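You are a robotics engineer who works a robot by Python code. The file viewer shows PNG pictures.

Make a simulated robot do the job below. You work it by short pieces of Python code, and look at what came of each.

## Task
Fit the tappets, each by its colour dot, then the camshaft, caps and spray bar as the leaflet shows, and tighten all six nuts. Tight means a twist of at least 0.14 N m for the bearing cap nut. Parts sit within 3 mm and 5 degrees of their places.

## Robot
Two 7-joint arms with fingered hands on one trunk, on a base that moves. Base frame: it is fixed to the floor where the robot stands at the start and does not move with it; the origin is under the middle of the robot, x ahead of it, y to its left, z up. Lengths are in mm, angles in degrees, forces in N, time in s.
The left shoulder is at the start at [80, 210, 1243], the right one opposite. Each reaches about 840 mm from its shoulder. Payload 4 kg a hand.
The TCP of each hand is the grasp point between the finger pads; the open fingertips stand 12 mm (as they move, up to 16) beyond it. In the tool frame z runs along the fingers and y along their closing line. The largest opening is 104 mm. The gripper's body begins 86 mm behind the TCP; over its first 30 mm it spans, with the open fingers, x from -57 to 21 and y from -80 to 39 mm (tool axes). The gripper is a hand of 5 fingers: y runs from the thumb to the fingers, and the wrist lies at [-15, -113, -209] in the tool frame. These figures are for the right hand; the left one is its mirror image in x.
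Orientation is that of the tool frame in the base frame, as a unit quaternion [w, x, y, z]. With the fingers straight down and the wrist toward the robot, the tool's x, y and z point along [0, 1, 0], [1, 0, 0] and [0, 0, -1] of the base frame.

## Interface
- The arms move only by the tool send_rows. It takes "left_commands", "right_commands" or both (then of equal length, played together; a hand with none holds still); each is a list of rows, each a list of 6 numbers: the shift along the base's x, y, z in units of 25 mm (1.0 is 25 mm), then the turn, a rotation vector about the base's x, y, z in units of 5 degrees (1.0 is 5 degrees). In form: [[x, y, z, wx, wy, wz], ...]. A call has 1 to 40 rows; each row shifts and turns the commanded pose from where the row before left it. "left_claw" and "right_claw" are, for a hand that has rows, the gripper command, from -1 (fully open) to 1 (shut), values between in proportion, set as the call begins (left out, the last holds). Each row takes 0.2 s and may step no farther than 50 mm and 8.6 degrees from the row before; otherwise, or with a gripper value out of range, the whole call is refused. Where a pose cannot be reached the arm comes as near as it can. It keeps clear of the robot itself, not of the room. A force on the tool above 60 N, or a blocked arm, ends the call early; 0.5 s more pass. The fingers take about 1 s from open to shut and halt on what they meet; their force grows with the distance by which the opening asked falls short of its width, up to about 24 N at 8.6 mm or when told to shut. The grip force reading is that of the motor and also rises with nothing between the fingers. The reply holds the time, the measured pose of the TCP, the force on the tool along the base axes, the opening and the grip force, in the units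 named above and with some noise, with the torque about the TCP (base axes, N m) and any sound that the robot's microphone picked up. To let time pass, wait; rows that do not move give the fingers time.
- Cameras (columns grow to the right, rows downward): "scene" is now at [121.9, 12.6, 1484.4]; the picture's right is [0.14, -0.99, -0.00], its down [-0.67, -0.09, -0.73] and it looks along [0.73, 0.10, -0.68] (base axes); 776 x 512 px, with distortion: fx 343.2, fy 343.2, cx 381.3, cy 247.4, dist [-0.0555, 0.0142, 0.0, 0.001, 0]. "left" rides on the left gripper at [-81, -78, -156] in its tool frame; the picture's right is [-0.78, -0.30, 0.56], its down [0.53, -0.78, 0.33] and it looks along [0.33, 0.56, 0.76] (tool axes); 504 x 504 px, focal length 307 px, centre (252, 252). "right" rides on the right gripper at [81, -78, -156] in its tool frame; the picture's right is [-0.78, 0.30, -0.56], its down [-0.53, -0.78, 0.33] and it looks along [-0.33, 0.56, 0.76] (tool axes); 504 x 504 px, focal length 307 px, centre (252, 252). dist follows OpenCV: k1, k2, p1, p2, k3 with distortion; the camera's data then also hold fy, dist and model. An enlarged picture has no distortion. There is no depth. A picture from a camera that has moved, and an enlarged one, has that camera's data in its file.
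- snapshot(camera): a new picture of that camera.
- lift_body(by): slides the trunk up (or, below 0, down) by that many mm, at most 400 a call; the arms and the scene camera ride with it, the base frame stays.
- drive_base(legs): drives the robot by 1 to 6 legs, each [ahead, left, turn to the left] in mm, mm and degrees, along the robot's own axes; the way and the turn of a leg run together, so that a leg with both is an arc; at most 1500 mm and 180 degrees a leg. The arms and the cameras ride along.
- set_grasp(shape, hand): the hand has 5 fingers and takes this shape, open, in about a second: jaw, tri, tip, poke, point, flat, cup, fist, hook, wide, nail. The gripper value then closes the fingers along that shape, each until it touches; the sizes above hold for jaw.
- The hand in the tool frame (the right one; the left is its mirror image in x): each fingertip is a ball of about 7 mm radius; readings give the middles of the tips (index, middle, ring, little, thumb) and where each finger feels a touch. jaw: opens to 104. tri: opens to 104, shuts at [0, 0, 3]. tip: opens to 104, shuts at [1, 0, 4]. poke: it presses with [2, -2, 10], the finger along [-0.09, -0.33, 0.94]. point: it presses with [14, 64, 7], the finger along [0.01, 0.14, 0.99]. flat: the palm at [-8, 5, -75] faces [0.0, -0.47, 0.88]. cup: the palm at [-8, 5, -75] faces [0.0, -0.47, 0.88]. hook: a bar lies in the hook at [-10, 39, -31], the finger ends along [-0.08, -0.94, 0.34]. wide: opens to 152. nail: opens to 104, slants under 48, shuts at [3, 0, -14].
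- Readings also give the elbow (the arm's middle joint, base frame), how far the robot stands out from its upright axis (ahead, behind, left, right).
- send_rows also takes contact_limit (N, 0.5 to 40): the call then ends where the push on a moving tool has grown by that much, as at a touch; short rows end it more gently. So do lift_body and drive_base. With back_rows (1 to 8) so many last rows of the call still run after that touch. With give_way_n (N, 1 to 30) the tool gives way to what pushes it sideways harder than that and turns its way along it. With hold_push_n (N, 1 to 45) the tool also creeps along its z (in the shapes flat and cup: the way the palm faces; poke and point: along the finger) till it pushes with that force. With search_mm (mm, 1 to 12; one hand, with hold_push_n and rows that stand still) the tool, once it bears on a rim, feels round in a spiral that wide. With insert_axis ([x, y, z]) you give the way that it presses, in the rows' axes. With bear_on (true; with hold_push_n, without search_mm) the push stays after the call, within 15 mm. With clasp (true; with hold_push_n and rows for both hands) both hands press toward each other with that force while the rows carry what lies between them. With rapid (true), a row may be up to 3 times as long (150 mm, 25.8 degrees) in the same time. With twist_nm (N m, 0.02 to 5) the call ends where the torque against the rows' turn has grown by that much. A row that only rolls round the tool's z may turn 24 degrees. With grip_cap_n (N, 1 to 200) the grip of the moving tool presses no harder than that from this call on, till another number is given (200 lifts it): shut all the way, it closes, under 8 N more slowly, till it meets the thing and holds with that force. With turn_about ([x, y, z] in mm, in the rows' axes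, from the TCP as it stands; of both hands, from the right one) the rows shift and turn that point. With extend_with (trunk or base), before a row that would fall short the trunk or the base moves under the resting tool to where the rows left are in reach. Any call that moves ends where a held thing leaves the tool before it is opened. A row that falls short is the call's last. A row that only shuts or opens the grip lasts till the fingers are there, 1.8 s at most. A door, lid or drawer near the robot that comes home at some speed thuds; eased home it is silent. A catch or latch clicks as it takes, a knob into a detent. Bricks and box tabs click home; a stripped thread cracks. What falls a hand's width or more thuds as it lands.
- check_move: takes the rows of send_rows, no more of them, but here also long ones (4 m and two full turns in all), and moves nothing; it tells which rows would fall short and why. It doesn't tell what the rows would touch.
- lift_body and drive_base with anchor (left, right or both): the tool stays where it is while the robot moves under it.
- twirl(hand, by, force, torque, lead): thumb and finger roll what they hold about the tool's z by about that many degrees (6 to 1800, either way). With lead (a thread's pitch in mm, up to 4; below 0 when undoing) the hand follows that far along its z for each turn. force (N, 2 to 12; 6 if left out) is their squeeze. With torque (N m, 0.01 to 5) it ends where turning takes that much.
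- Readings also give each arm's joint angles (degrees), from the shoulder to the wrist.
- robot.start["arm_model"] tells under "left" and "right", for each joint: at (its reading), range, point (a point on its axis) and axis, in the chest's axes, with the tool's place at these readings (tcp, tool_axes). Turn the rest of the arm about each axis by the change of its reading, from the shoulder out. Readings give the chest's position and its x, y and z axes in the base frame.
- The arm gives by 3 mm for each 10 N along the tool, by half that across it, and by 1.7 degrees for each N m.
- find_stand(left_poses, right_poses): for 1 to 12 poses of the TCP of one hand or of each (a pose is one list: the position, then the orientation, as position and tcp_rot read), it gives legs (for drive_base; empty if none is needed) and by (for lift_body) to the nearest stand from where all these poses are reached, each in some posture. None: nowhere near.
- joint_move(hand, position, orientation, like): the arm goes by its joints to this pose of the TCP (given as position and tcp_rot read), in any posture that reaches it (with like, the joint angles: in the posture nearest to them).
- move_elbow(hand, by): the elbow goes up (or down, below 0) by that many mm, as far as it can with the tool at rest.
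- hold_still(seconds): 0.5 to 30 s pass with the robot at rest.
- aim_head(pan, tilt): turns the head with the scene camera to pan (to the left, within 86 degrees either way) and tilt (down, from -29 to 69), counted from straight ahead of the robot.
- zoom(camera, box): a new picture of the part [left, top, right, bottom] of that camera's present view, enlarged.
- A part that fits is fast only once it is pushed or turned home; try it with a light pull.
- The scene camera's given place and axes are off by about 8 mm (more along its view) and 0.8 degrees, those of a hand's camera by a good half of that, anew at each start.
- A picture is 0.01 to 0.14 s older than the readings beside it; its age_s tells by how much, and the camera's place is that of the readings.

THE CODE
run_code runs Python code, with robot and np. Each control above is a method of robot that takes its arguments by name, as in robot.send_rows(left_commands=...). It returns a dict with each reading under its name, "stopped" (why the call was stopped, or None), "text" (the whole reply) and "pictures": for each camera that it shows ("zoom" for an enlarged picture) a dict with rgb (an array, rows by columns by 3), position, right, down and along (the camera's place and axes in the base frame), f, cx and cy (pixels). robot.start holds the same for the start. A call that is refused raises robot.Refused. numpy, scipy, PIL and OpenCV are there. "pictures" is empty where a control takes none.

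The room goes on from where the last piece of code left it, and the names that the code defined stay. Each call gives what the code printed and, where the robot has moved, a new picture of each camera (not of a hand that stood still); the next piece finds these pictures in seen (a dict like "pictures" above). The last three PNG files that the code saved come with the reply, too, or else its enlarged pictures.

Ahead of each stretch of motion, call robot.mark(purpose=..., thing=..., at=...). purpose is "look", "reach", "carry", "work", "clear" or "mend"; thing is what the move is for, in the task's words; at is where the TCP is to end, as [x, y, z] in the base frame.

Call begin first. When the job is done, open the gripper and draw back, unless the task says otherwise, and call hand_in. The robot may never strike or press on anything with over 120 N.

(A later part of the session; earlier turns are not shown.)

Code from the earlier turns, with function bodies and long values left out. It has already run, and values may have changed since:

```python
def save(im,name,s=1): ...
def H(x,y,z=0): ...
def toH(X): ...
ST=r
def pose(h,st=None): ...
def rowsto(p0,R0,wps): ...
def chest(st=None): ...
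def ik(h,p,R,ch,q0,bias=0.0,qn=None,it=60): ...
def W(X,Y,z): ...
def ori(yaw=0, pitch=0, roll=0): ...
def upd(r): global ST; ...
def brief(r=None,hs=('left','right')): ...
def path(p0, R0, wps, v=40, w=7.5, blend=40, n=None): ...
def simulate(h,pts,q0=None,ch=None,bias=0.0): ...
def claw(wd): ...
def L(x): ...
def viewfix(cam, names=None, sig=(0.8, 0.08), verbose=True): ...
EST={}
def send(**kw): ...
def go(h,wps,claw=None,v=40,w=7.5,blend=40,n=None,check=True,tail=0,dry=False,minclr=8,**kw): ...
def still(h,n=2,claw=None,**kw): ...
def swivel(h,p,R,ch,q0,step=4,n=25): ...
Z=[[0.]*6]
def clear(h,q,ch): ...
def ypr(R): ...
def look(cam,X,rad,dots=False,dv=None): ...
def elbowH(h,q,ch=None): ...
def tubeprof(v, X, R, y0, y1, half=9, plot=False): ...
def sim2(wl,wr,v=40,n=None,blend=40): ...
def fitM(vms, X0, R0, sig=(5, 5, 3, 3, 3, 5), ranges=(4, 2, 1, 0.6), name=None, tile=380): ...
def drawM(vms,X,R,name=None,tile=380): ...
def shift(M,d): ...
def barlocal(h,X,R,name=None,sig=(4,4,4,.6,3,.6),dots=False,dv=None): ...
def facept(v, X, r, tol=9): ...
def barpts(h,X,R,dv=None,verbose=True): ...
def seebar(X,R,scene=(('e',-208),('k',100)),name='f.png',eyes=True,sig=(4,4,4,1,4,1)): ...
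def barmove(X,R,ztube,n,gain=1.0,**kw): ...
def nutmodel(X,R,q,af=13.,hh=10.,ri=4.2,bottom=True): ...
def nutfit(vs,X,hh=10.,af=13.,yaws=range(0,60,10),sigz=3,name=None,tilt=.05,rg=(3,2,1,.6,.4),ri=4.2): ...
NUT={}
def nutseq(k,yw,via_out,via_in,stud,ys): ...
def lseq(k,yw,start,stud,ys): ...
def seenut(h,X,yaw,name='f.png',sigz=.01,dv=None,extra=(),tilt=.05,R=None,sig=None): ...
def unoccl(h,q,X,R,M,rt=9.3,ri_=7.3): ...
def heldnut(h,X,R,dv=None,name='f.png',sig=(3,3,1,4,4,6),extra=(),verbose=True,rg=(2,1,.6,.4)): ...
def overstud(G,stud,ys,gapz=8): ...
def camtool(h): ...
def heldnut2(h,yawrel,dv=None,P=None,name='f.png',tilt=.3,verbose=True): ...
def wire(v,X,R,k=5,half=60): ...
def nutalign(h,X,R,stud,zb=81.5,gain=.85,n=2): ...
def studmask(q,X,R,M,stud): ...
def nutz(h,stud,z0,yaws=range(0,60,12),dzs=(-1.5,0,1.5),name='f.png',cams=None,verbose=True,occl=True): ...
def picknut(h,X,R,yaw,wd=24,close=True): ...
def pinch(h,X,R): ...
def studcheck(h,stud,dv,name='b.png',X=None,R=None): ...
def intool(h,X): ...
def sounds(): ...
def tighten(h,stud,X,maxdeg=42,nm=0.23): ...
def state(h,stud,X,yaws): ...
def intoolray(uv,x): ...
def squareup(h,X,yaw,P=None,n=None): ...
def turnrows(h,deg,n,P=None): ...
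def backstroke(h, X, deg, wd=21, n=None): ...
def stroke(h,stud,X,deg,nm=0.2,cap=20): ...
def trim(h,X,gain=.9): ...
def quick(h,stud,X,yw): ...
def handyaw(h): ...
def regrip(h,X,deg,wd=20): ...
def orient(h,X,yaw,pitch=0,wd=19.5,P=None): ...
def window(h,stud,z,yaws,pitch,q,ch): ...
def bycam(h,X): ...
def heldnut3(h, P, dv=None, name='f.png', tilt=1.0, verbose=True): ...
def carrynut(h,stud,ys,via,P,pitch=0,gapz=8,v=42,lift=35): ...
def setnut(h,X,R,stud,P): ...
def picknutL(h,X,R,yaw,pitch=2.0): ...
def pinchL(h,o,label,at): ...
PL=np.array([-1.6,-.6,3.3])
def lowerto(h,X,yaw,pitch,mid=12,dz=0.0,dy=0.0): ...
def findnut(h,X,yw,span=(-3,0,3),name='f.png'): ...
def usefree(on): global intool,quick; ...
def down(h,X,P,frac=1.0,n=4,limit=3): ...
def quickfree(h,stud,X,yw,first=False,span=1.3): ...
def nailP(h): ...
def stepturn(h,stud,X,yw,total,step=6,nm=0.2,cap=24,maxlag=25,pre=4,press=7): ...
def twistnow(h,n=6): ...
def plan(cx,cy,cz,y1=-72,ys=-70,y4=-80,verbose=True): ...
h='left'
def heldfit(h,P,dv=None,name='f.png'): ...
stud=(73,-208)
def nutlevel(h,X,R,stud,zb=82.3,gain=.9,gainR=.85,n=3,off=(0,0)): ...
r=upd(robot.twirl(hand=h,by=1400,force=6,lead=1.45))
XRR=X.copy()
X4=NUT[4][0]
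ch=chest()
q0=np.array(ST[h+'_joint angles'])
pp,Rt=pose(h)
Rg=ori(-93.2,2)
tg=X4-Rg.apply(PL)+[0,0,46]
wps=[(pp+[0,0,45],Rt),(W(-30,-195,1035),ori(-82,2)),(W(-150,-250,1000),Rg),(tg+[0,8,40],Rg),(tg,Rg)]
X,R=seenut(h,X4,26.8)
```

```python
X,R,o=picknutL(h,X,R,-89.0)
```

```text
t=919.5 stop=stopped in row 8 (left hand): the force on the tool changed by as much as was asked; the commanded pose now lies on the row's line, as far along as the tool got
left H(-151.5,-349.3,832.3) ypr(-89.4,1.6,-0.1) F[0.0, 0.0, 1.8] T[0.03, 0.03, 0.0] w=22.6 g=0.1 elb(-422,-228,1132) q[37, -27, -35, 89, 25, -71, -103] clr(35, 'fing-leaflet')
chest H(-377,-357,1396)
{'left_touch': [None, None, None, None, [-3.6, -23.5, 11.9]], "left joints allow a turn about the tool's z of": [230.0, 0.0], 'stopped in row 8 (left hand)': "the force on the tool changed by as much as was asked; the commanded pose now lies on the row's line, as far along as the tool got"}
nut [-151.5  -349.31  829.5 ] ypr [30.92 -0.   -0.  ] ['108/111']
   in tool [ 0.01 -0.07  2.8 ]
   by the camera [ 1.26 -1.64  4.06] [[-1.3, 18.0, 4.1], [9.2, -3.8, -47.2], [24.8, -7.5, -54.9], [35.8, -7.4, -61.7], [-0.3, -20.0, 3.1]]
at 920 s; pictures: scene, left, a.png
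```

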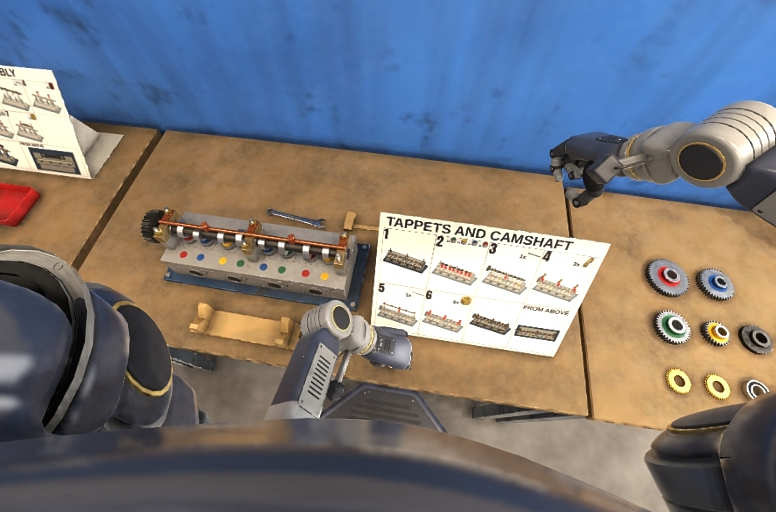

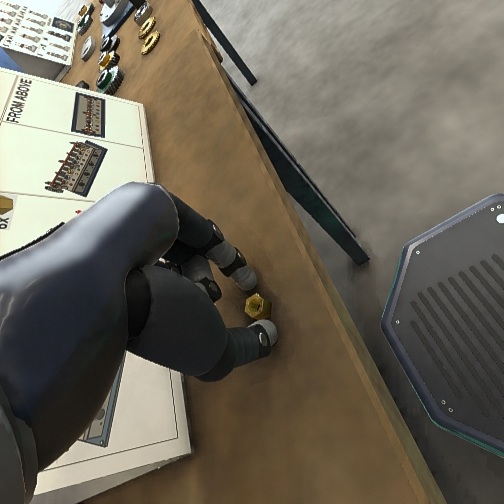

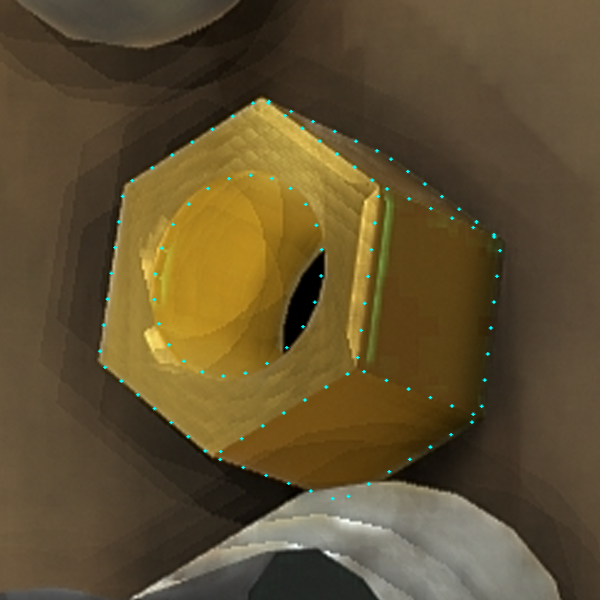

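```python
d=pose(h)[1].apply([1.2,-0.3,0])+[0,0,-0.9]
send(**{h+'_commands':[[*L(d/25),0,0,0]]+Z,h+'_claw':1},grip_cap_n=7.5); brief(hs=[h]); print(ST[h+'_fingertips'])
robot.mark(purpose='carry',thing='sixth bearing cap nut',at=L(W(19,-208,974)))
send(**{h+'_commands':[[0,0,5/25,0,0,0],[0,0,8/25,0,0,0]]+Z}); brief(hs=[h]); print(ST[h+'_fingertips'])
X,R=heldfit(h,[-1,-1.5,3.5])
```

```text
t=920.4 stop=None
left H(-150.3,-348.8,833.2) ypr(-88.9,2.1,-0.1) F[-0.3, 0.6, 5.1] T[0.05, 0.03, 0.01] w=4.0 g=6.8 elb(-422,-228,1132) q[37, -27, -35, 89, 26, -71, -103] clr(34, 'fing-leaflet')
chest H(-377,-357,1396)
{'left_touch': [[-0.7, 3.7, 4.9], None, None, None, [-3.5, -14.9, 9.5]], "left joints allow a turn about the tool's z of": [230.0, 0.0]}
[[-1.1, 9.8, 5.0], [9.2, -3.8, -47.2], [24.8, -7.5, -54.9], [35.8, -7.4, -61.7], [-0.9, -15.0, 3.8]]
t=922.0 stop=None
left H(-149.5,-350.4,843.9) ypr(-88.9,2.1,-0.1) F[-0.5, -0.5, 0.1] T[0.0, 0.03, 0.0] w=5.4 g=7.3 elb(-425,-226,1136) q[37, -27, -35, 91, 25, -73, -102] clr(39, 'fing-leaflet')
chest H(-376,-357,1396)
{'left_touch': [[-0.8, 4.1, 4.8], None, None, None, [-1.1, -9.3, 2.6]], "left joints allow a turn about the tool's z of": [230.0, 0.0]}
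[[-1.8, 9.0, 3.8], [8.8, -1.6, -58.1], [24.0, -5.0, -65.4], [35.4, -5.2, -71.1], [-0.9, -13.9, 2.9]]
63 ['63/63'] [-91.01  -0.16   0.54] axis in tool [ 0.6 -1.9] in tool [-0.67 -2.32  3.76]
62 ['62/62'] [-91.04   0.18   0.41] axis in tool [ 0.5 -2.2] in tool [-0.66 -2.3   3.75]
62 ['62/62'] [-91.07   0.13   0.37] axis in tool [ 0.5 -2.2] in tool [-0.66 -2.31  3.75]
62 ['62/62'] [-91.07   0.15   0.4 ] axis in tool [ 0.5 -2.2] in tool [-0.66 -2.31  3.75]
at 922 s; pictures: scene, left, f.png
```

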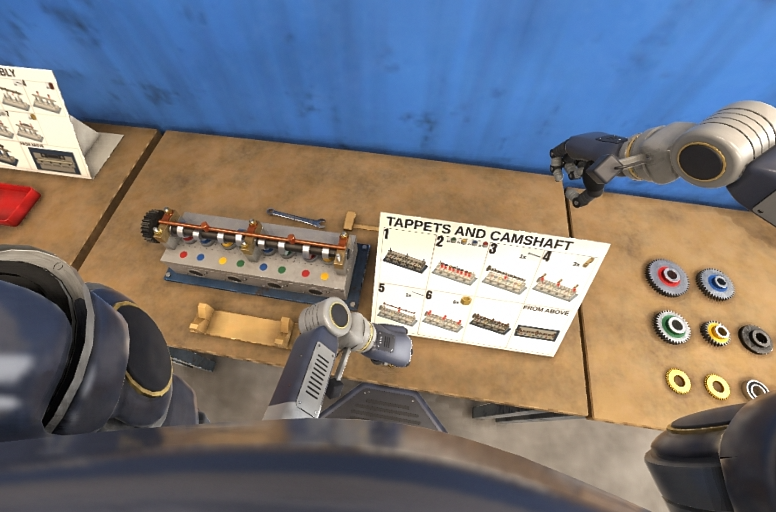

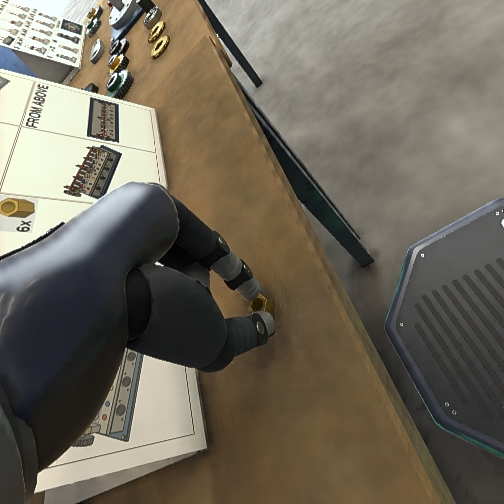

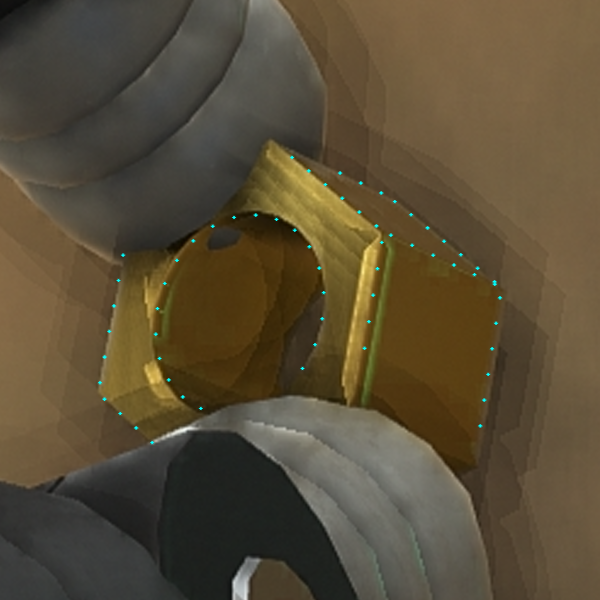

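```python
stud=(19,-208); PN4=np.array([-0.9,-2.2,3.7]); Rs=ori(-80,2.3); tp=H(*stud,79.5+8+10)-Rs.apply(PN4); pp,Rt=pose(h)
wps=[(pp+[0,0,45],Rt),(W(-140,-260,990),Rt),(W(-45,-203,1030),Rs),(tp+[0,0,22],Rs),(tp,Rs)]
go(h,wps,dry=True,v=32,blend=22)
r=go(h,wps,v=32,blend=22,tail=1); brief(hs=[h]); assert r['stopped'] is None
dv=viewfix(h); X,R=heldfit(h,PN4,dv); print('bottom',toH(X+R.apply([0,0,-10]))); studcheck(h,stud,dv)
```

```text
14 every row is in reach (array([  40.,   13.,  -34.,   97.,   47., -100.,  -74.]), np.float64(0.0), (33, 'fing-leaflet', 12))
t=925.3 stop=None
left H(21.8,-209.5,1003.7) ypr(-80.2,2.3,0.2) F[0.4, -0.2, -0.6] T[-0.03, 0.01, 0.03] w=4.8 g=7.3 elb(-265,-110,1099) q[37, 12, -30, 97, 46, -100, -76] clr(32, 'fing-leaflet')
chest H(-376,-357,1398)
{'left_touch': [[-1.6, 4.1, 4.7], None, None, None, [-0.5, -9.1, 3.2]], "left joints allow a turn about the tool's z of": [160.0, -140.0]}
left view [ 0.5   0.33 -1.35 -0.03  0.04  0.  ] ['d7', 'd8']
58 ['64/67'] [-80.15   1.51   0.38] axis in tool [ 0.2 -3.8] in tool [-0.56 -3.3   4.09]
58 ['64/67'] [-80.15   1.59   0.38] axis in tool [ 0.2 -3.9] in tool [-0.56 -3.3   4.09]
58 ['64/67'] [-80.12   1.56   0.39] axis in tool [ 0.2 -3.9] in tool [-0.57 -3.3   4.09]
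58 ['64/67'] [-80.05   1.63   0.35] axis in tool [ 0.1 -3.9] in tool [-0.57 -3.3   4.09]
bottom [  19.28 -206.83   85.32]
at 925 s; pictures: scene, left, f.png, b.png
```

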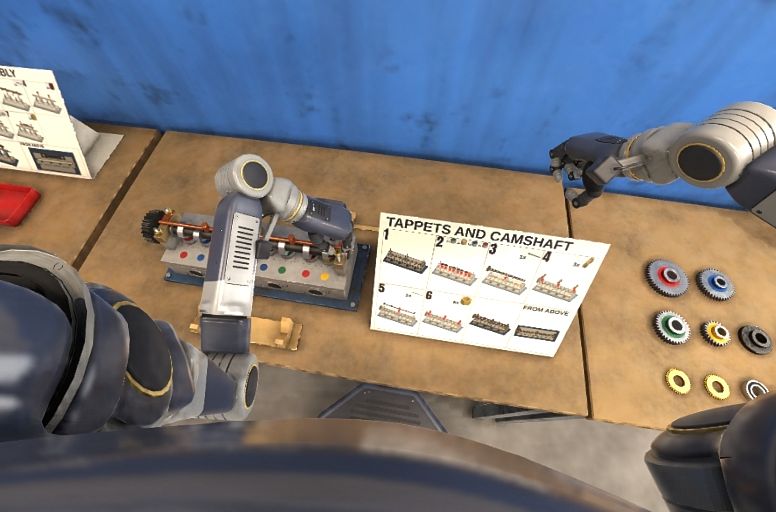

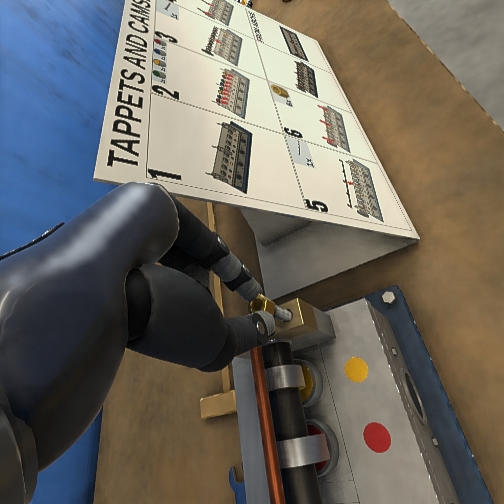

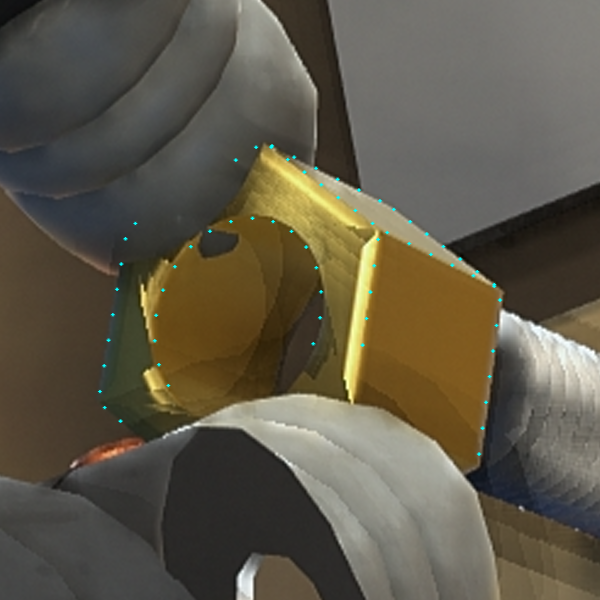

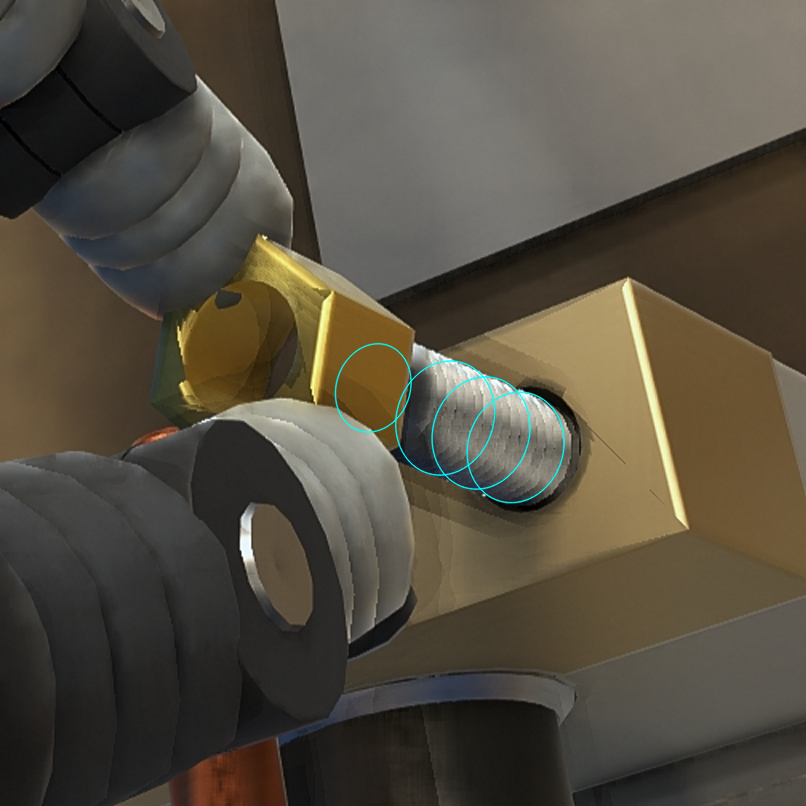

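```python
nutlevel(h,X,R,stud,zb=82.3,n=2,gainR=.7)
dv=viewfix(h); X,R=heldfit(h,[-0.7,-2.9,3.9],dv); print('bottom',toH(X+R.apply([0,0,-10]))); studcheck(h,stud,dv)
```

```text
t=926.2 stop=None
left H(20.1,-210.1,1001.3) ypr(-80.3,3.4,-0.2) F[0.1, 0.2, -0.3] T[0.03, -0.01, -0.03] w=4.8 g=7.7 elb(-266,-114,1099) q[37, 12, -29, 96, 47, -100, -77] clr(33, 'fing-leaflet')
chest H(-376,-357,1398)
{'left_touch': [[-0.8, 3.7, 4.5], None, None, None, [-0.8, -9.2, 3.1]], "left joints allow a turn about the tool's z of": [150.0, -150.0]}
left view [ 0.89  0.94 -1.01 -0.05  0.05 -0.  ] ['d7', 'd8']
55 ['63/67'] [-80.24   0.3    0.19] axis in tool [ 0.4 -3.7] in tool [-0.35 -3.49  4.02]
55 ['63/67'] [-80.26   0.39   0.16] axis in tool [ 0.4 -3.8] in tool [-0.35 -3.49  4.02]
55 ['63/67'] [-80.23   0.3    0.19] axis in tool [ 0.4 -3.7] in tool [-0.34 -3.49  4.02]
55 ['63/67'] [-80.23   0.3    0.17] axis in tool [ 0.4 -3.7] in tool [-0.35 -3.49  4.02]
bottom [  18.38 -207.54   83.5 ]
at 926 s; pictures: scene, f.png, b.png
```

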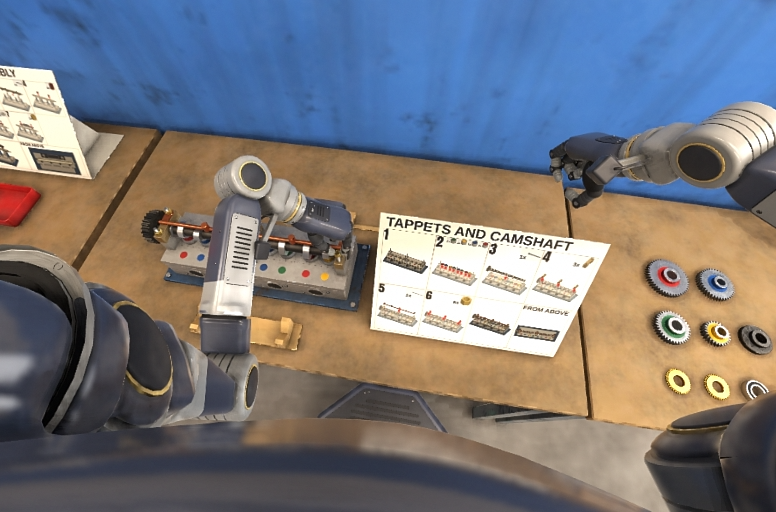

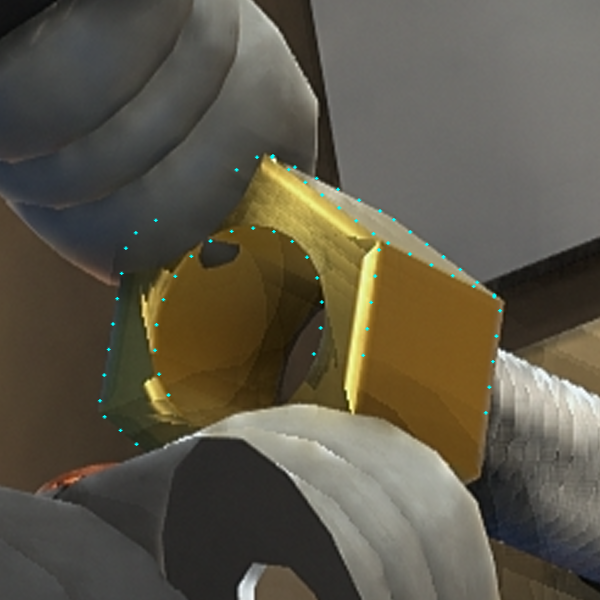

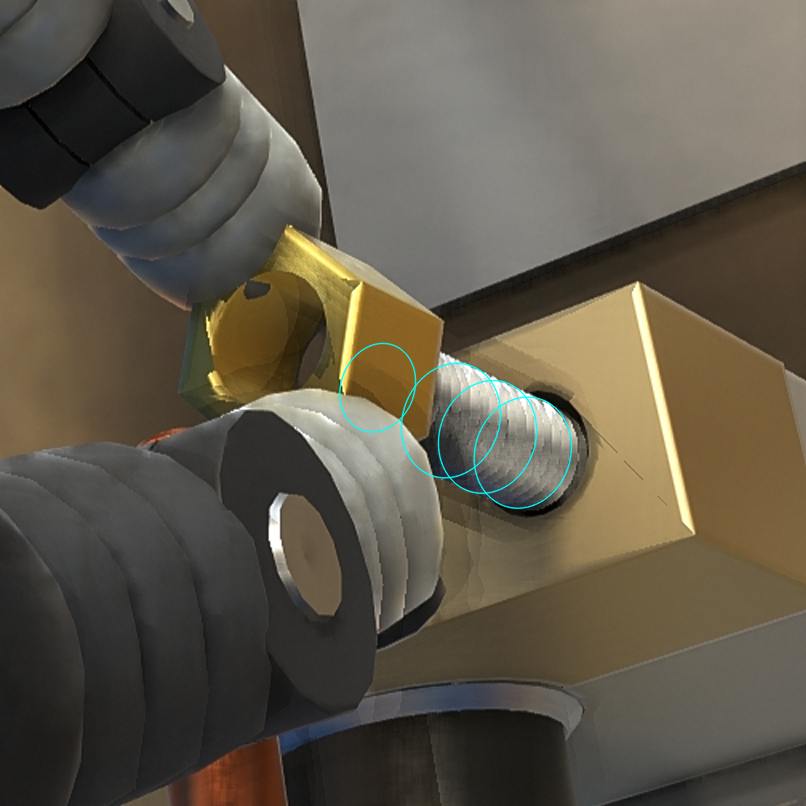

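```python
B=X+R.apply([0,0,-10]); d=(H(*stud,0)-B)*.7; d[2]=0
zs=[2,1.5,1.5,2,2.5,3,3,2,1.2,1.2,1.2,1.2]; rows=[[0,0,-z_/25,0,0,0] for z_ in zs]; rows[0][:2]=L(d/25)[:2]
send(**{h+'_commands':rows},contact_limit=2.5); brief(hs=[h])
dv=viewfix(h,verbose=False); Xn,Rn=heldfit(h,[-.7,-2.9,3.9],dv,name='b.png'); print(toH(Xn))
X,R=nutz(h,stud,Xn[2]+0.3,yaws=(ypr(Rn)[0],),name='a.png')
```

```text
t=928.8 stop=stopped in row 10 (left hand): the force on the tool changed by as much as was asked; the commanded pose now lies on the row's line, as far along as the tool got
left H(21.5,-210.4,983.5) ypr(-80.3,3.4,-0.2) F[1.4, -2.0, -1.2] T[-0.01, 0.0, 0.03] w=4.5 g=8.0 elb(-272,-117,1095) q[37, 11, -29, 94, 46, -98, -80] clr(30, 'fing-leaflet')
chest H(-375,-357,1398)
{'left_touch': [[-1.3, 5.0, 5.1], None, None, None, [-0.9, -8.3, 3.4]], "left joints allow a turn about the tool's z of": [150.0, -190.0], 'stopped in row 10 (left hand)': "the force on the tool changed by as much as was asked; the commanded pose now lies on the row's line, as far along as the tool got"}
36 ['58/69'] [-79.77   0.54  -0.19] axis in tool [ 0. -4.] in tool [-0.43 -3.1   3.86]
36 ['58/69'] [-79.79   0.63  -0.23] axis in tool [-0.  -4.1] in tool [-0.43 -3.1   3.86]
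36 ['58/69'] [-79.76   0.54  -0.2 ] axis in tool [-0. -4.] in tool [-0.43 -3.1   3.86]
36 ['58/69'] [-79.78   0.63  -0.23] axis in tool [-0.  -4.1] in tool [-0.43 -3.1   3.87]
[  18.62 -207.63   74.96]
nut top [  19.02 -207.97   74.2 ] gap to seat 4.21 yaw 40.2 tilt [0. 0.] ['46/46']
at 929 s; pictures: scene, left, b.png, a.png
```

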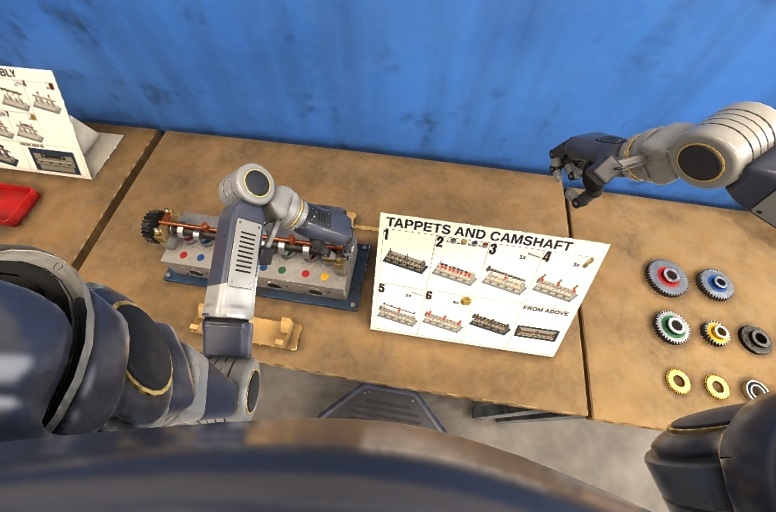

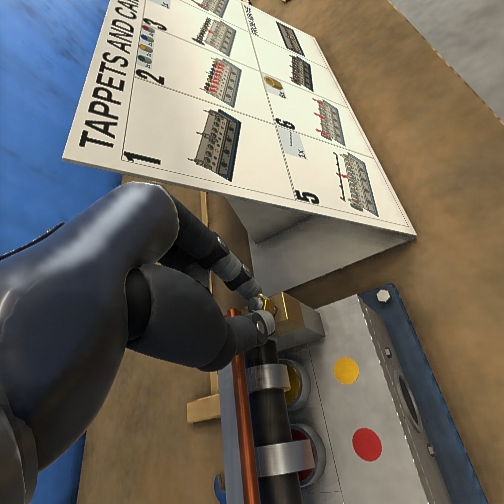

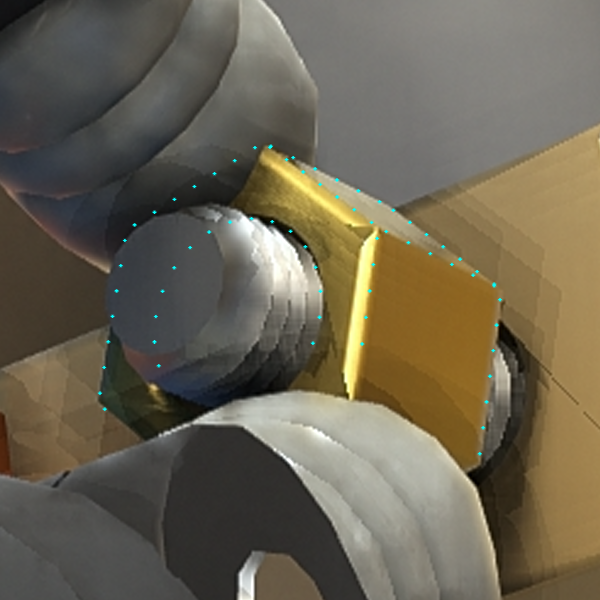

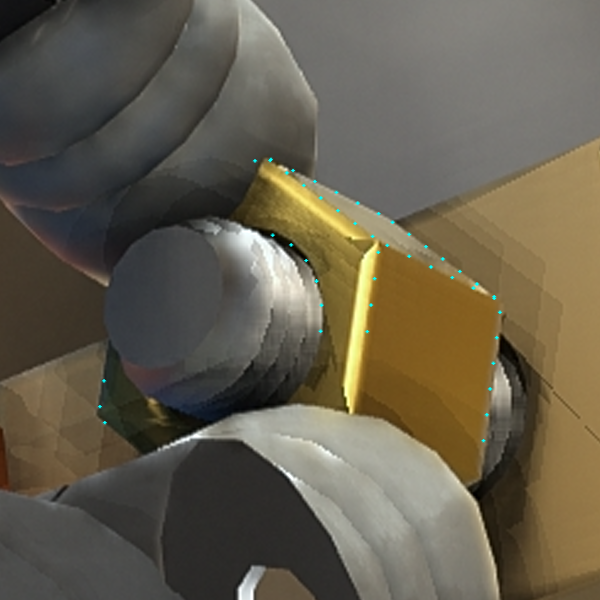

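```python
robot.mark(purpose='work',thing='right front bearing cap nut',at=L(pose(h)[0]-[0,0,7]))
send(**{h+'_commands':[[0,0.3/25,-1.4/25,0,0,0]]}); brief(hs=[h])
r=upd(robot.twirl(hand=h,by=1400,force=6,lead=1.5)); EST.clear(); brief(hs=[h]); print(sounds())
X,R=nutz(h,stud,974.5,dzs=(-0.5,0.7,2,3.5))
```

```text
t=929.2 stop=None
left H(22.1,-210.2,981.4) ypr(-80.3,3.4,-0.2) F[-0.7, -1.7, 2.2] T[-0.04, -0.02, -0.01] w=4.5 g=7.3 elb(-271,-115,1101) q[37, 11, -29, 93, 46, -98, -80] clr(30, 'fing-leaflet')
chest H(-376,-357,1398)
{'left_touch': [[-0.9, 5.2, 5.3], None, None, None, [-0.5, -8.2, 2.7]], "left joints allow a turn about the tool's z of": [150.0, -130.0]}
t=1008.4 stop=the grip shut on nothing
left H(16.0,-219.9,983.6) ypr(-146.8,1.4,4.1) F[2.4, -1.4, 0.5] T[-0.03, 0.03, -0.01] w=0.2 g=17.4 elb(-151,-13,1169) q[37, 42, -68, 72, 74, -107, -117] clr(10, 'fing-leaflet')
chest H(-375,-357,1398)
{'left_mean force': [-1.07, -2.31, -0.06], 'right_mean force': [-0.39, 0.25, -0.35], 'fingers rolled': 1301.0, 'strokes': 30}
[]
nut top [  19.07 -208.03   69.41] gap to seat -0.58 yaw 35.9 tilt [ 0.01 -0.01] ['86/87']
at 1008 s; pictures: scene, left, f.png
```

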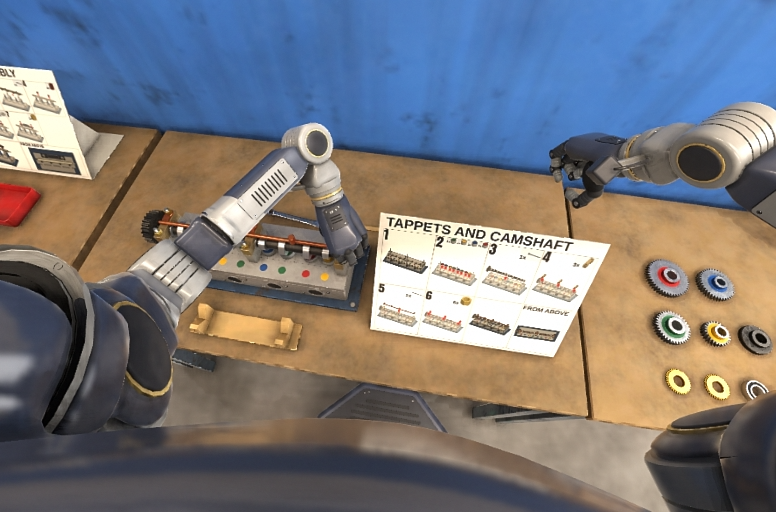

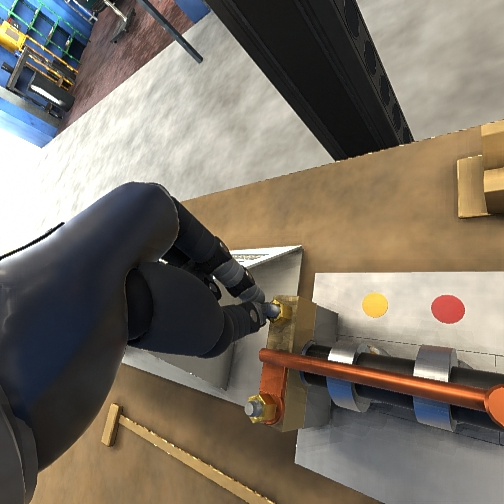

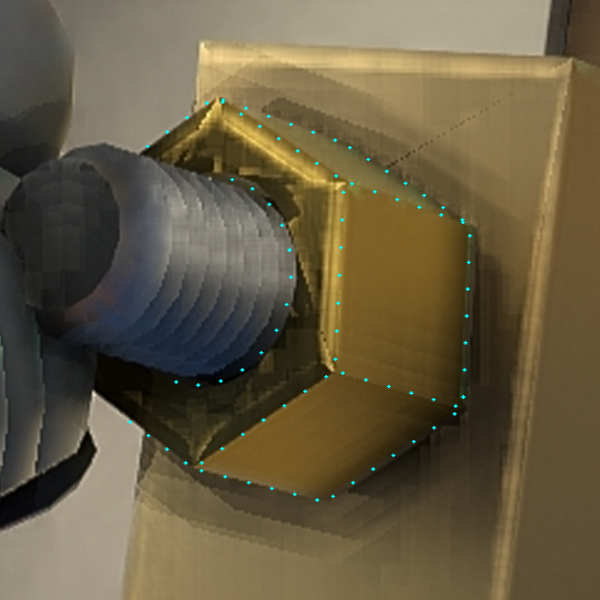

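```python
print(r['text'][:1500]); XRF=X.copy()
pp,Rt=pose(h); print([np.append(toH(pp+Rt.apply(f_))[:2],(pp+Rt.apply(f_))[2]).round(1).tolist() for f_ in ST[h+'_fingertips']])
print(intool(h,XRF))
p,q=look('scene',W(20,-240,1020),90); save(p['rgb'],'a.png',1.4)
p,q=look(h,XRF,60); save(p['rgb'],'b.png',1.4)
X,R=nutz(h,(73,-208),978.2,dzs=(0,),yaws=(27,)); XRR2=X
```

```text
t: 1008.4
left_position: [832.8, 494.8, 983.6]
left_tcp_rot: [0.028, 0.866, -0.498, 0.025]
left_force: [2.4, -1.4, 0.5]
left_mean force: [-1.07, -2.31, -0.06]
left_wrist_torque: [-0.03, 0.03, -0.01]
left_grip_width: 0.2
left_gripper_force: 17.4
left_shape: tip
left_fingertips: [[-1.7, 2.8, 4.1], [10.2, -4.0, -47.8], [24.6, -7.3, -55.2], [37.5, -7.6, -62.2], [2.5, -7.1, 2.8]]
left_joint angles: [36.9, 42.2, -68.1, 72.4, 74.3, -106.7, -117.0]
left_elbow: [676.5, 709.9, 1169.3]
right_position: [911.3, 120.7, 1161.4]
right_tcp_rot: [0.0, 0.562, 0.827, -0.001]
right_force: [0.1, -0.1, 0.3]
right_mean force: [-0.39, 0.25, -0.35]
right_wrist_torque: [-0.03, -0.01, 0.01]
right_grip_width: 21.2
right_gripper_force: 0.1
right_shape: nail
right_fingertips: [[3.3, 17.5, -13.8], [-8.6, -4.4, -46.8], [-25.1, -7.4, -55.6], [-35.9, -9.2, -62.0], [2.1, -19.2, -14.4]]
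right_joint angles: [67.9, 90.2, -96.1, 106.9, 76.8, -48.6, 19.1]
right_elbow: [580.8, -127.8, 1399.6]
trunk travel left (down, up): [-772.0, 68.0]
robot x, y, heading: [431.7, 375.6, -3.0]
stands out: [551.0, 270.0, 417.0, 562.0]
chest position: [435.0, 377.8, 1397.9]
chest axes: [[0.9985, -0.0556, -0.0014], [0.0556, 0.9985, 0.0004], [0.0013, -0.0005, 1.0]]
head pan, tilt: [9.9, 62.1]
fingers rolled: 1301.0
strokes: 30
stopped: the grip shut on nothing
[[12.8, -220.3, 979.5], [24.0, -222.7, 1031.9], [34.5, -232.4, 1040.2], [41.7, -242.5, 1048.1], [23.4, -218.3, 980.8]]
[-7.5  -9.13  9.75]
nut top [  72.99 -208.02   73.24] gap to seat -0.75 yaw 27.0 tilt [ 0.   -0.01] ['92/92']
at 1008 s; pictures: a.png, b.png, f.png
```

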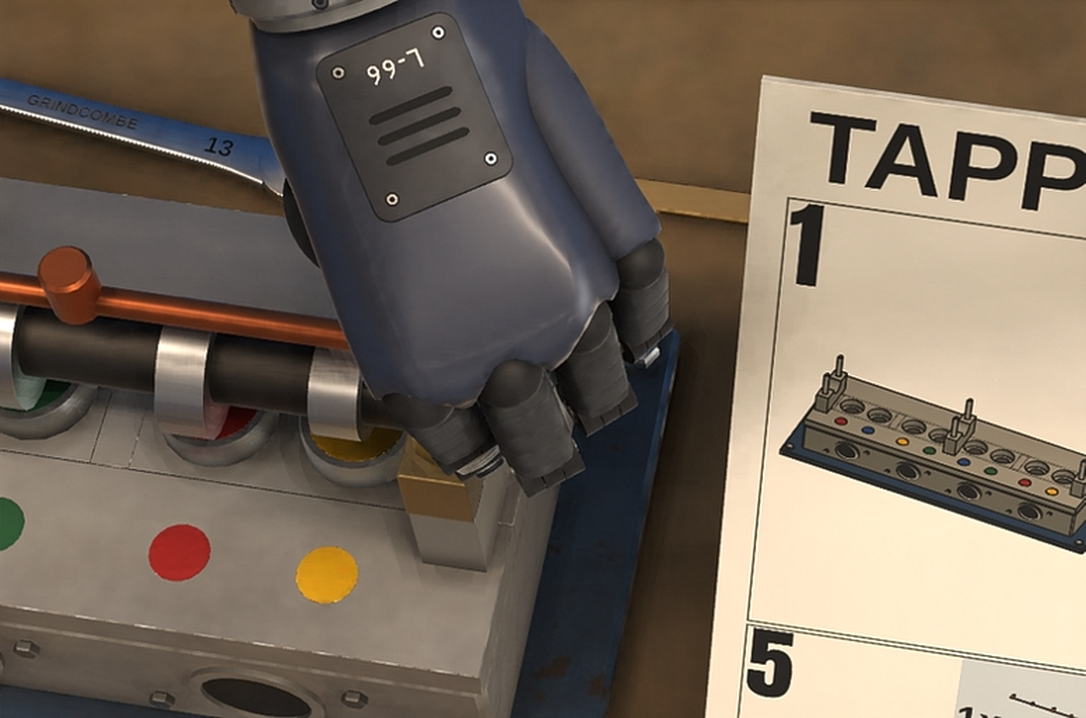

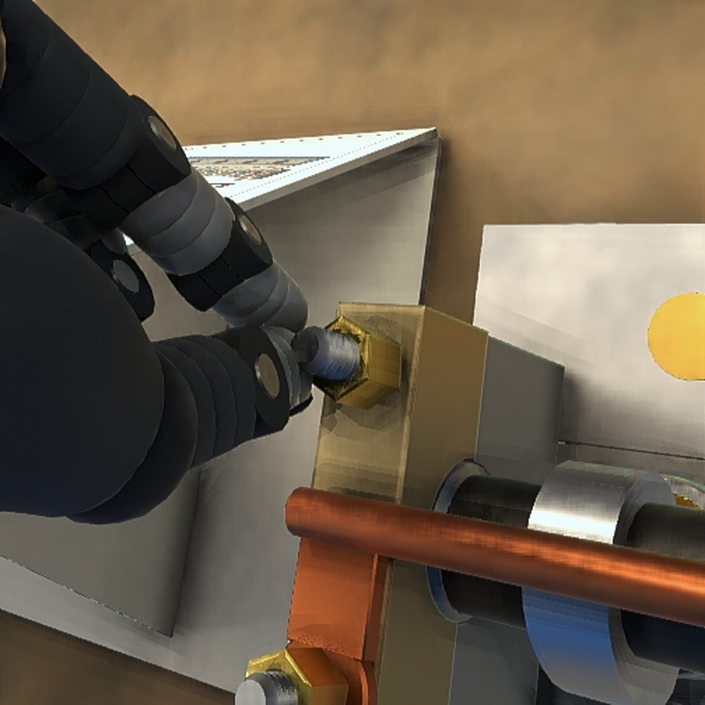

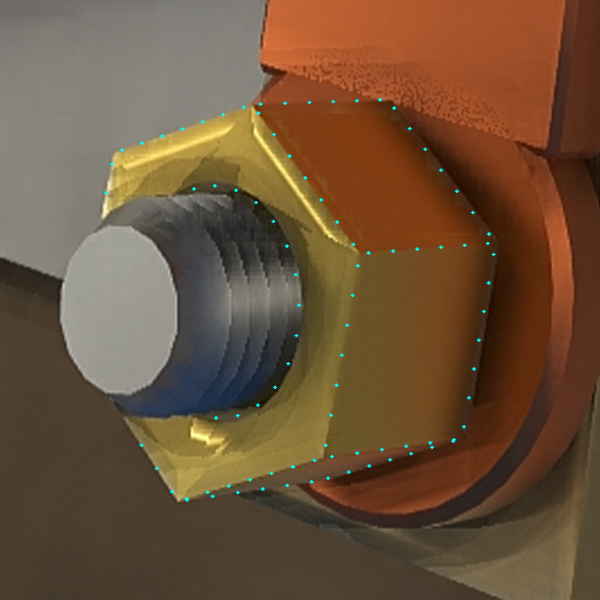

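```python
ch=chest(); q0=np.array(ST[h+'_joint angles']); pp,Rt=pose(h)
def trypath(wps,v=30):
    p0,R0=pose(h); pts=path(p0,R0,wps,v=v,blend=8); rows=rowsto(p0,R0,pts)
    if len(rows)>40: rows=rowsto(p0,R0,[(a,b) for a,b in wps])
    c=robot.check_move(left_commands=rows); print(len(rows),c['text'].split('\n')[0][:500],simulate(h,pts))
Rg=ori(-27,5); tg=XRF-Rg.apply(nailP(h))
trypath([(pp+[0,0,30],Rt),(tg+[0,0,50],Rg),(tg,Rg),(tg,ori(-95,5))])
Rg=ori(-36,0); tg=XRR-Rg.apply(nailP(h))
trypath([(pp+[0,0,30],Rt),(tg+[0,0,50],Rg),(tg,Rg),(tg,ori(-100,0))])
for st,yw_,pt in (((19,-208),-27,5),((19,-208),-60,5),((19,-208),-95,5),((73,-208),-36,0),((73,-208),-100,0)):
    p_=W(*st,962); qq=ik(h,p_,ori(yw_,pt),ch,[37,11,-29,93,46,-98,-80])[0]; print(st,yw_)
    for k,c_,el,q_ in swivel(h,p_,ori(yw_,pt),ch,qq,step=15,n=6): print('   ',np.round(q_).astype(int).tolist(),elbowH(h,q_,ch),clear(h,q_,ch))
```

```text
30 every row is in reach (array([ 57.,  24., -63.,  83.,  64., -93., -87.]), np.float64(0.0), (14, 'fing-leaflet', 4))
28 every row is in reach (array([ 43.,  37., -62.,  71.,  69., -88., -86.]), np.float64(0.0), (8, 'fing-leaflet', 4))
(19, -208) -27
    [99, -45, -53, 110, 7, -74, -87] [-278. -368. 1193.] (22, 'palm-studs')
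    [83, -32, -52, 110, 14, -71, -69] [-333. -314. 1149.] (23, 'palm-studs')
    [63, -22, -44, 110, 19, -67, -55] [-366. -253. 1124.] (25, 'palm-studs')
    [17, -14, -11, 110, 22, -61, -39] [-385. -170. 1111.] (25, 'palm-studs')
    [-5, -14, 7, 110, 23, -59, -33] [-388. -142. 1111.] (24, 'palm-studs')
    [-28, -16, 25, 110, 24, -57, -27] [-388. -108. 1114.] (22, 'palm-studs')
    [-51, -20, 41, 110, 25, -53, -18] [-379.  -65. 1120.] (27, 'palm-studs')
    [-71, -29, 51, 110, 24, -48, -3] [-361.   -4. 1141.] (26, 'palm-studs')
    [-87, -41, 53, 110, 21, -42, 16] [-322.   57. 1179.] (24, 'palm-studs')
(19, -208) -60
    [105, -14, -80, 99, 29, -93, -83] [-296. -226. 1107.] (22, 'palm-studs')
    [97, -6, -79, 99, 35, -89, -76] [-311. -185. 1099.] (20, 'palm-studs')
    [83, -2, -68, 99, 38, -87, -74] [-317. -163. 1097.] (20, 'palm-studs')
    [61, -1, -47, 99, 39, -86, -73] [-318. -157. 1097.] (20, 'palm-studs')
    [19, -1, -5, 99, 40, -85, -72] [-320. -154. 1097.] (20, 'palm-studs')
    [-3, -1, 16, 99, 40, -85, -72] [-321. -152. 1097.] (20, 'palm-studs')
    [-24, -1, 37, 99, 41, -85, -71] [-320. -150. 1097.] (22, 'palm-studs')
    [-46, -2, 58, 99, 41, -84, -71] [-323. -144. 1098.] (19, 'palm-studs')
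    [-67, -5, 77, 99, 43, -82, -68] [-326. -127. 1099.] (18, 'palm-studs')
    [-75, -9, 80, 99, 47, -79, -65] [-328. -104. 1101.] (20, 'palm-studs')
(19, -208) -95
    [51, 78, -128, 84, 138, -40, -97] [-121.   92. 1347.] (25, 'palm-studs')
    [57, 68, -117, 84, 118, -49, -87] [-157.   98. 1293.] (24, 'fing-leaflet')
    [63, 56, -105, 84, 99, -61, -82] [-198.   85. 1234.] (22, 'palm-studs')
    [65, 42, -90, 84, 83, -75, -81] [-229.   43. 1174.] (26, 'palm-studs')
    [62, 29, -74, 84, 69, -88, -84] [-247.  -15. 1132.] (22, 'palm-studs')
    [52, 20, -53, 84, 58, -97, -89] [-252.  -66. 1111.] (23, 'palm-studs')
    [18, 14, -8, 84, 44, -105, -96] [-246. -129. 1101.] (22, 'palm-studs')
    [0, 14, 14, 84, 38, -108, -99] [-242. -153. 1101.] (21, 'palm-studs')
    [-17, 17, 37, 84, 31, -111, -104] [-230. -180. 1105.] (26, 'palm-studs')
(73, -208) -36
    [60, 65, -120, 98, 41, -32, 27] [-172.  100. 1279.] (23, 'palm-studs')
    [68, 50, -110, 98, 43, -43, 7] [-225.   76. 1209.] (23, 'palm-studs')
    [75, 33, -100, 98, 39, -55, -10] [-271.   18. 1147.] (21, 'palm-studs')
    [77, 17, -88, 98, 33, -64, -25] [-296.  -58. 1110.] (24, 'palm-studs')
    [71, 9, -74, 98, 28, -68, -34] [-301. -102. 1100.] (25, 'palm-studs')
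    [53, 5, -52, 98, 26, -71, -38] [-300. -127. 1097.] (25, 'palm-studs')
    [12, 3, -8, 98, 24, -72, -41] [-301. -146. 1096.] (24, 'palm-studs')
    [-9, 3, 14, 98, 23, -72, -42] [-300. -152. 1096.] (24, 'palm-studs')
    [-30, 4, 35, 98, 23, -73, -43] [-298. -160. 1097.] (27, 'palm-studs')
    [-50, 5, 57, 98, 21, -74, -45] [-299. -170. 1097.] (22, 'palm-studs')
    [-66, 11, 78, 98, 18, -76, -51] [-292. -204. 1102.] (26, 'palm-studs')
    [-69, 22, 91, 98, 11, -78, -62] [-275. -260. 1119.] (27, 'palm-studs')
(73, -208) -100
    [35, 85, -136, 71, 156, -43, -107] [ -57.   35. 1385.] (21, 'palm-studs')
    [41, 77, -123, 71, 134, -48, -95] [ -84.   58. 1340.] (19, 'palm-studs')
    [46, 67, -109, 71, 114, -58, -88] [-115.   65. 1286.] (19, 'palm-studs')
    [49, 56, -93, 71, 96, -69, -84] [-147.   53. 1230.] (25, 'palm-studs')
    [47, 44, -76, 71, 79, -81, -85] [-170.   15. 1178.] (20, 'palm-studs')
    [40, 34, -56, 71, 65, -91, -88] [-185.  -33. 1142.] (19, 'palm-studs')
    [15, 26, -11, 71, 42, -103, -97] [-187. -115. 1119.] (24, 'palm-studs')
    [0, 26, 11, 71, 31, -107, -102] [-182. -152. 1119.] (23, 'palm-studs')
    [-14, 28, 33, 71, 20, -110, -109] [-177. -189. 1124.] (20, 'palm-studs')
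    [-26, 34, 54, 71, 5, -112, -117] [-161. -232. 1142.] (22, 'palm-studs')
    [-32, 42, 73, 71, -12, -111, -128] [-140. -268. 1170.] (18, 'palm-studs')
    [-35, 53, 90, 71, -30, -107, -138] [-112. -302. 1216.] (20, 'palm-studs')
at 1008 s; pictures: scene
```

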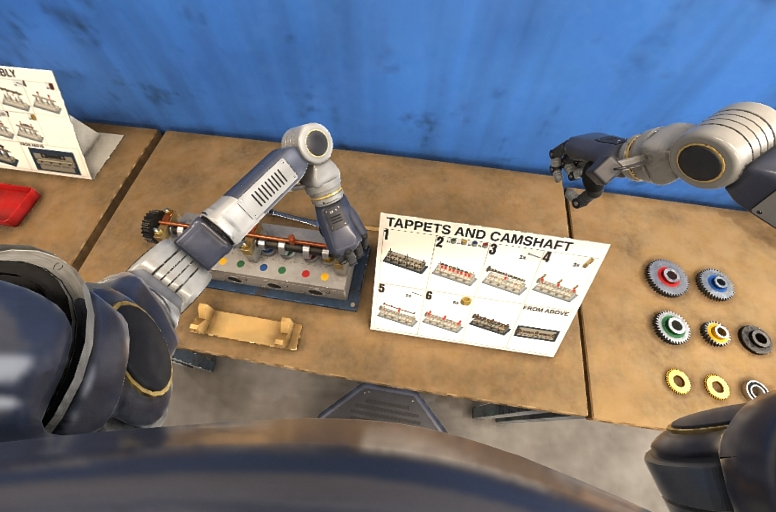

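```python
stud=(19,-208); Rg=ori(-27,5); tg=XRF-Rg.apply(nailP(h)); EST.clear(); pp,Rt=pose(h)
robot.mark(purpose='reach',thing='right front bearing cap nut',at=L(tg))
wps=[(pp+[0,0,22],Rt),(W(20,-200,1011),ori(-125,2)),(np.array([tg[0],tg[1],1011]),Rg)]
go(h,wps,dry=True,v=14,blend=6)
go(h,wps,v=14,blend=6,minclr=5); brief(hs=[h])
upd(robot.set_grasp(shape='nail',hand=h)); brief(hs=[h])
still(h,n=1,claw=claw(19),grip_cap_n=24); brief(hs=[h]); print(ST[h+'_fingertips'])
X,R=nutz(h,stud,974.4,dzs=(0,),yaws=(36,)); print(intool(h,XRF),look.nd)
```

```text
20 every row is in reach (array([ 75., -23., -56., 117.,  14., -76., -53.]), np.float64(0.1), (12, 'fing-leaflet', 0))
t=1012.7 stop=None
left H(22.2,-209.9,1011.2) ypr(-27.1,5.1,-0.4) F[-0.1, 0.1, -0.1] T[0.01, 0.01, -0.01] w=0.2 g=7.6 elb(-336,-288,1130) q[82, -27, -60, 118, 12, -79, -58] clr(44, 'fing-leaflet')
chest H(-377,-358,1392)
{"left joints allow a turn about the tool's z of": [220.0, -60.0]}
t=1013.6 stop=None
left H(22.5,-209.5,1011.3) ypr(-27.1,5.0,-0.2) F[-0.3, -0.4, 0.1] T[0.0, 0.0, 0.01] w=95.8 g=0.1 elb(-334,-290,1130) q[82, -27, -60, 118, 12, -79, -58] clr(44, 'fing-leaflet')
chest H(-377,-357,1392)
t=1015.8 stop=None
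left H(22.5,-209.5,1011.3) ypr(-27.1,5.0,-0.2) F[-1.3, 0.5, -0.6] T[-0.02, 0.02, 0.0] w=16.3 g=0.0 elb(-334,-290,1130) q[82, -27, -60, 118, 12, -79, -58] clr(44, 'fing-leaflet')
chest H(-377,-357,1392)
{'left_mean force': [0.07, -0.03, -0.11], 'right_mean force': [0.17, 0.04, -0.02], "left joints allow a turn about the tool's z of": [220.0, -60.0]}
[[-3.6, 12.9, -14.8], [10.2, -4.0, -47.8], [24.6, -7.3, -55.2], [35.3, -7.7, -62.3], [-3.0, -14.4, -16.2]]
nut top [  19.02 -207.87   69.4 ] gap to seat -0.59 yaw 34.6 tilt [-0.02  0.01] ['81/91']
[ 1.15 -5.97 37.15] 2
at 1016 s; pictures: scene, left, f.png
```

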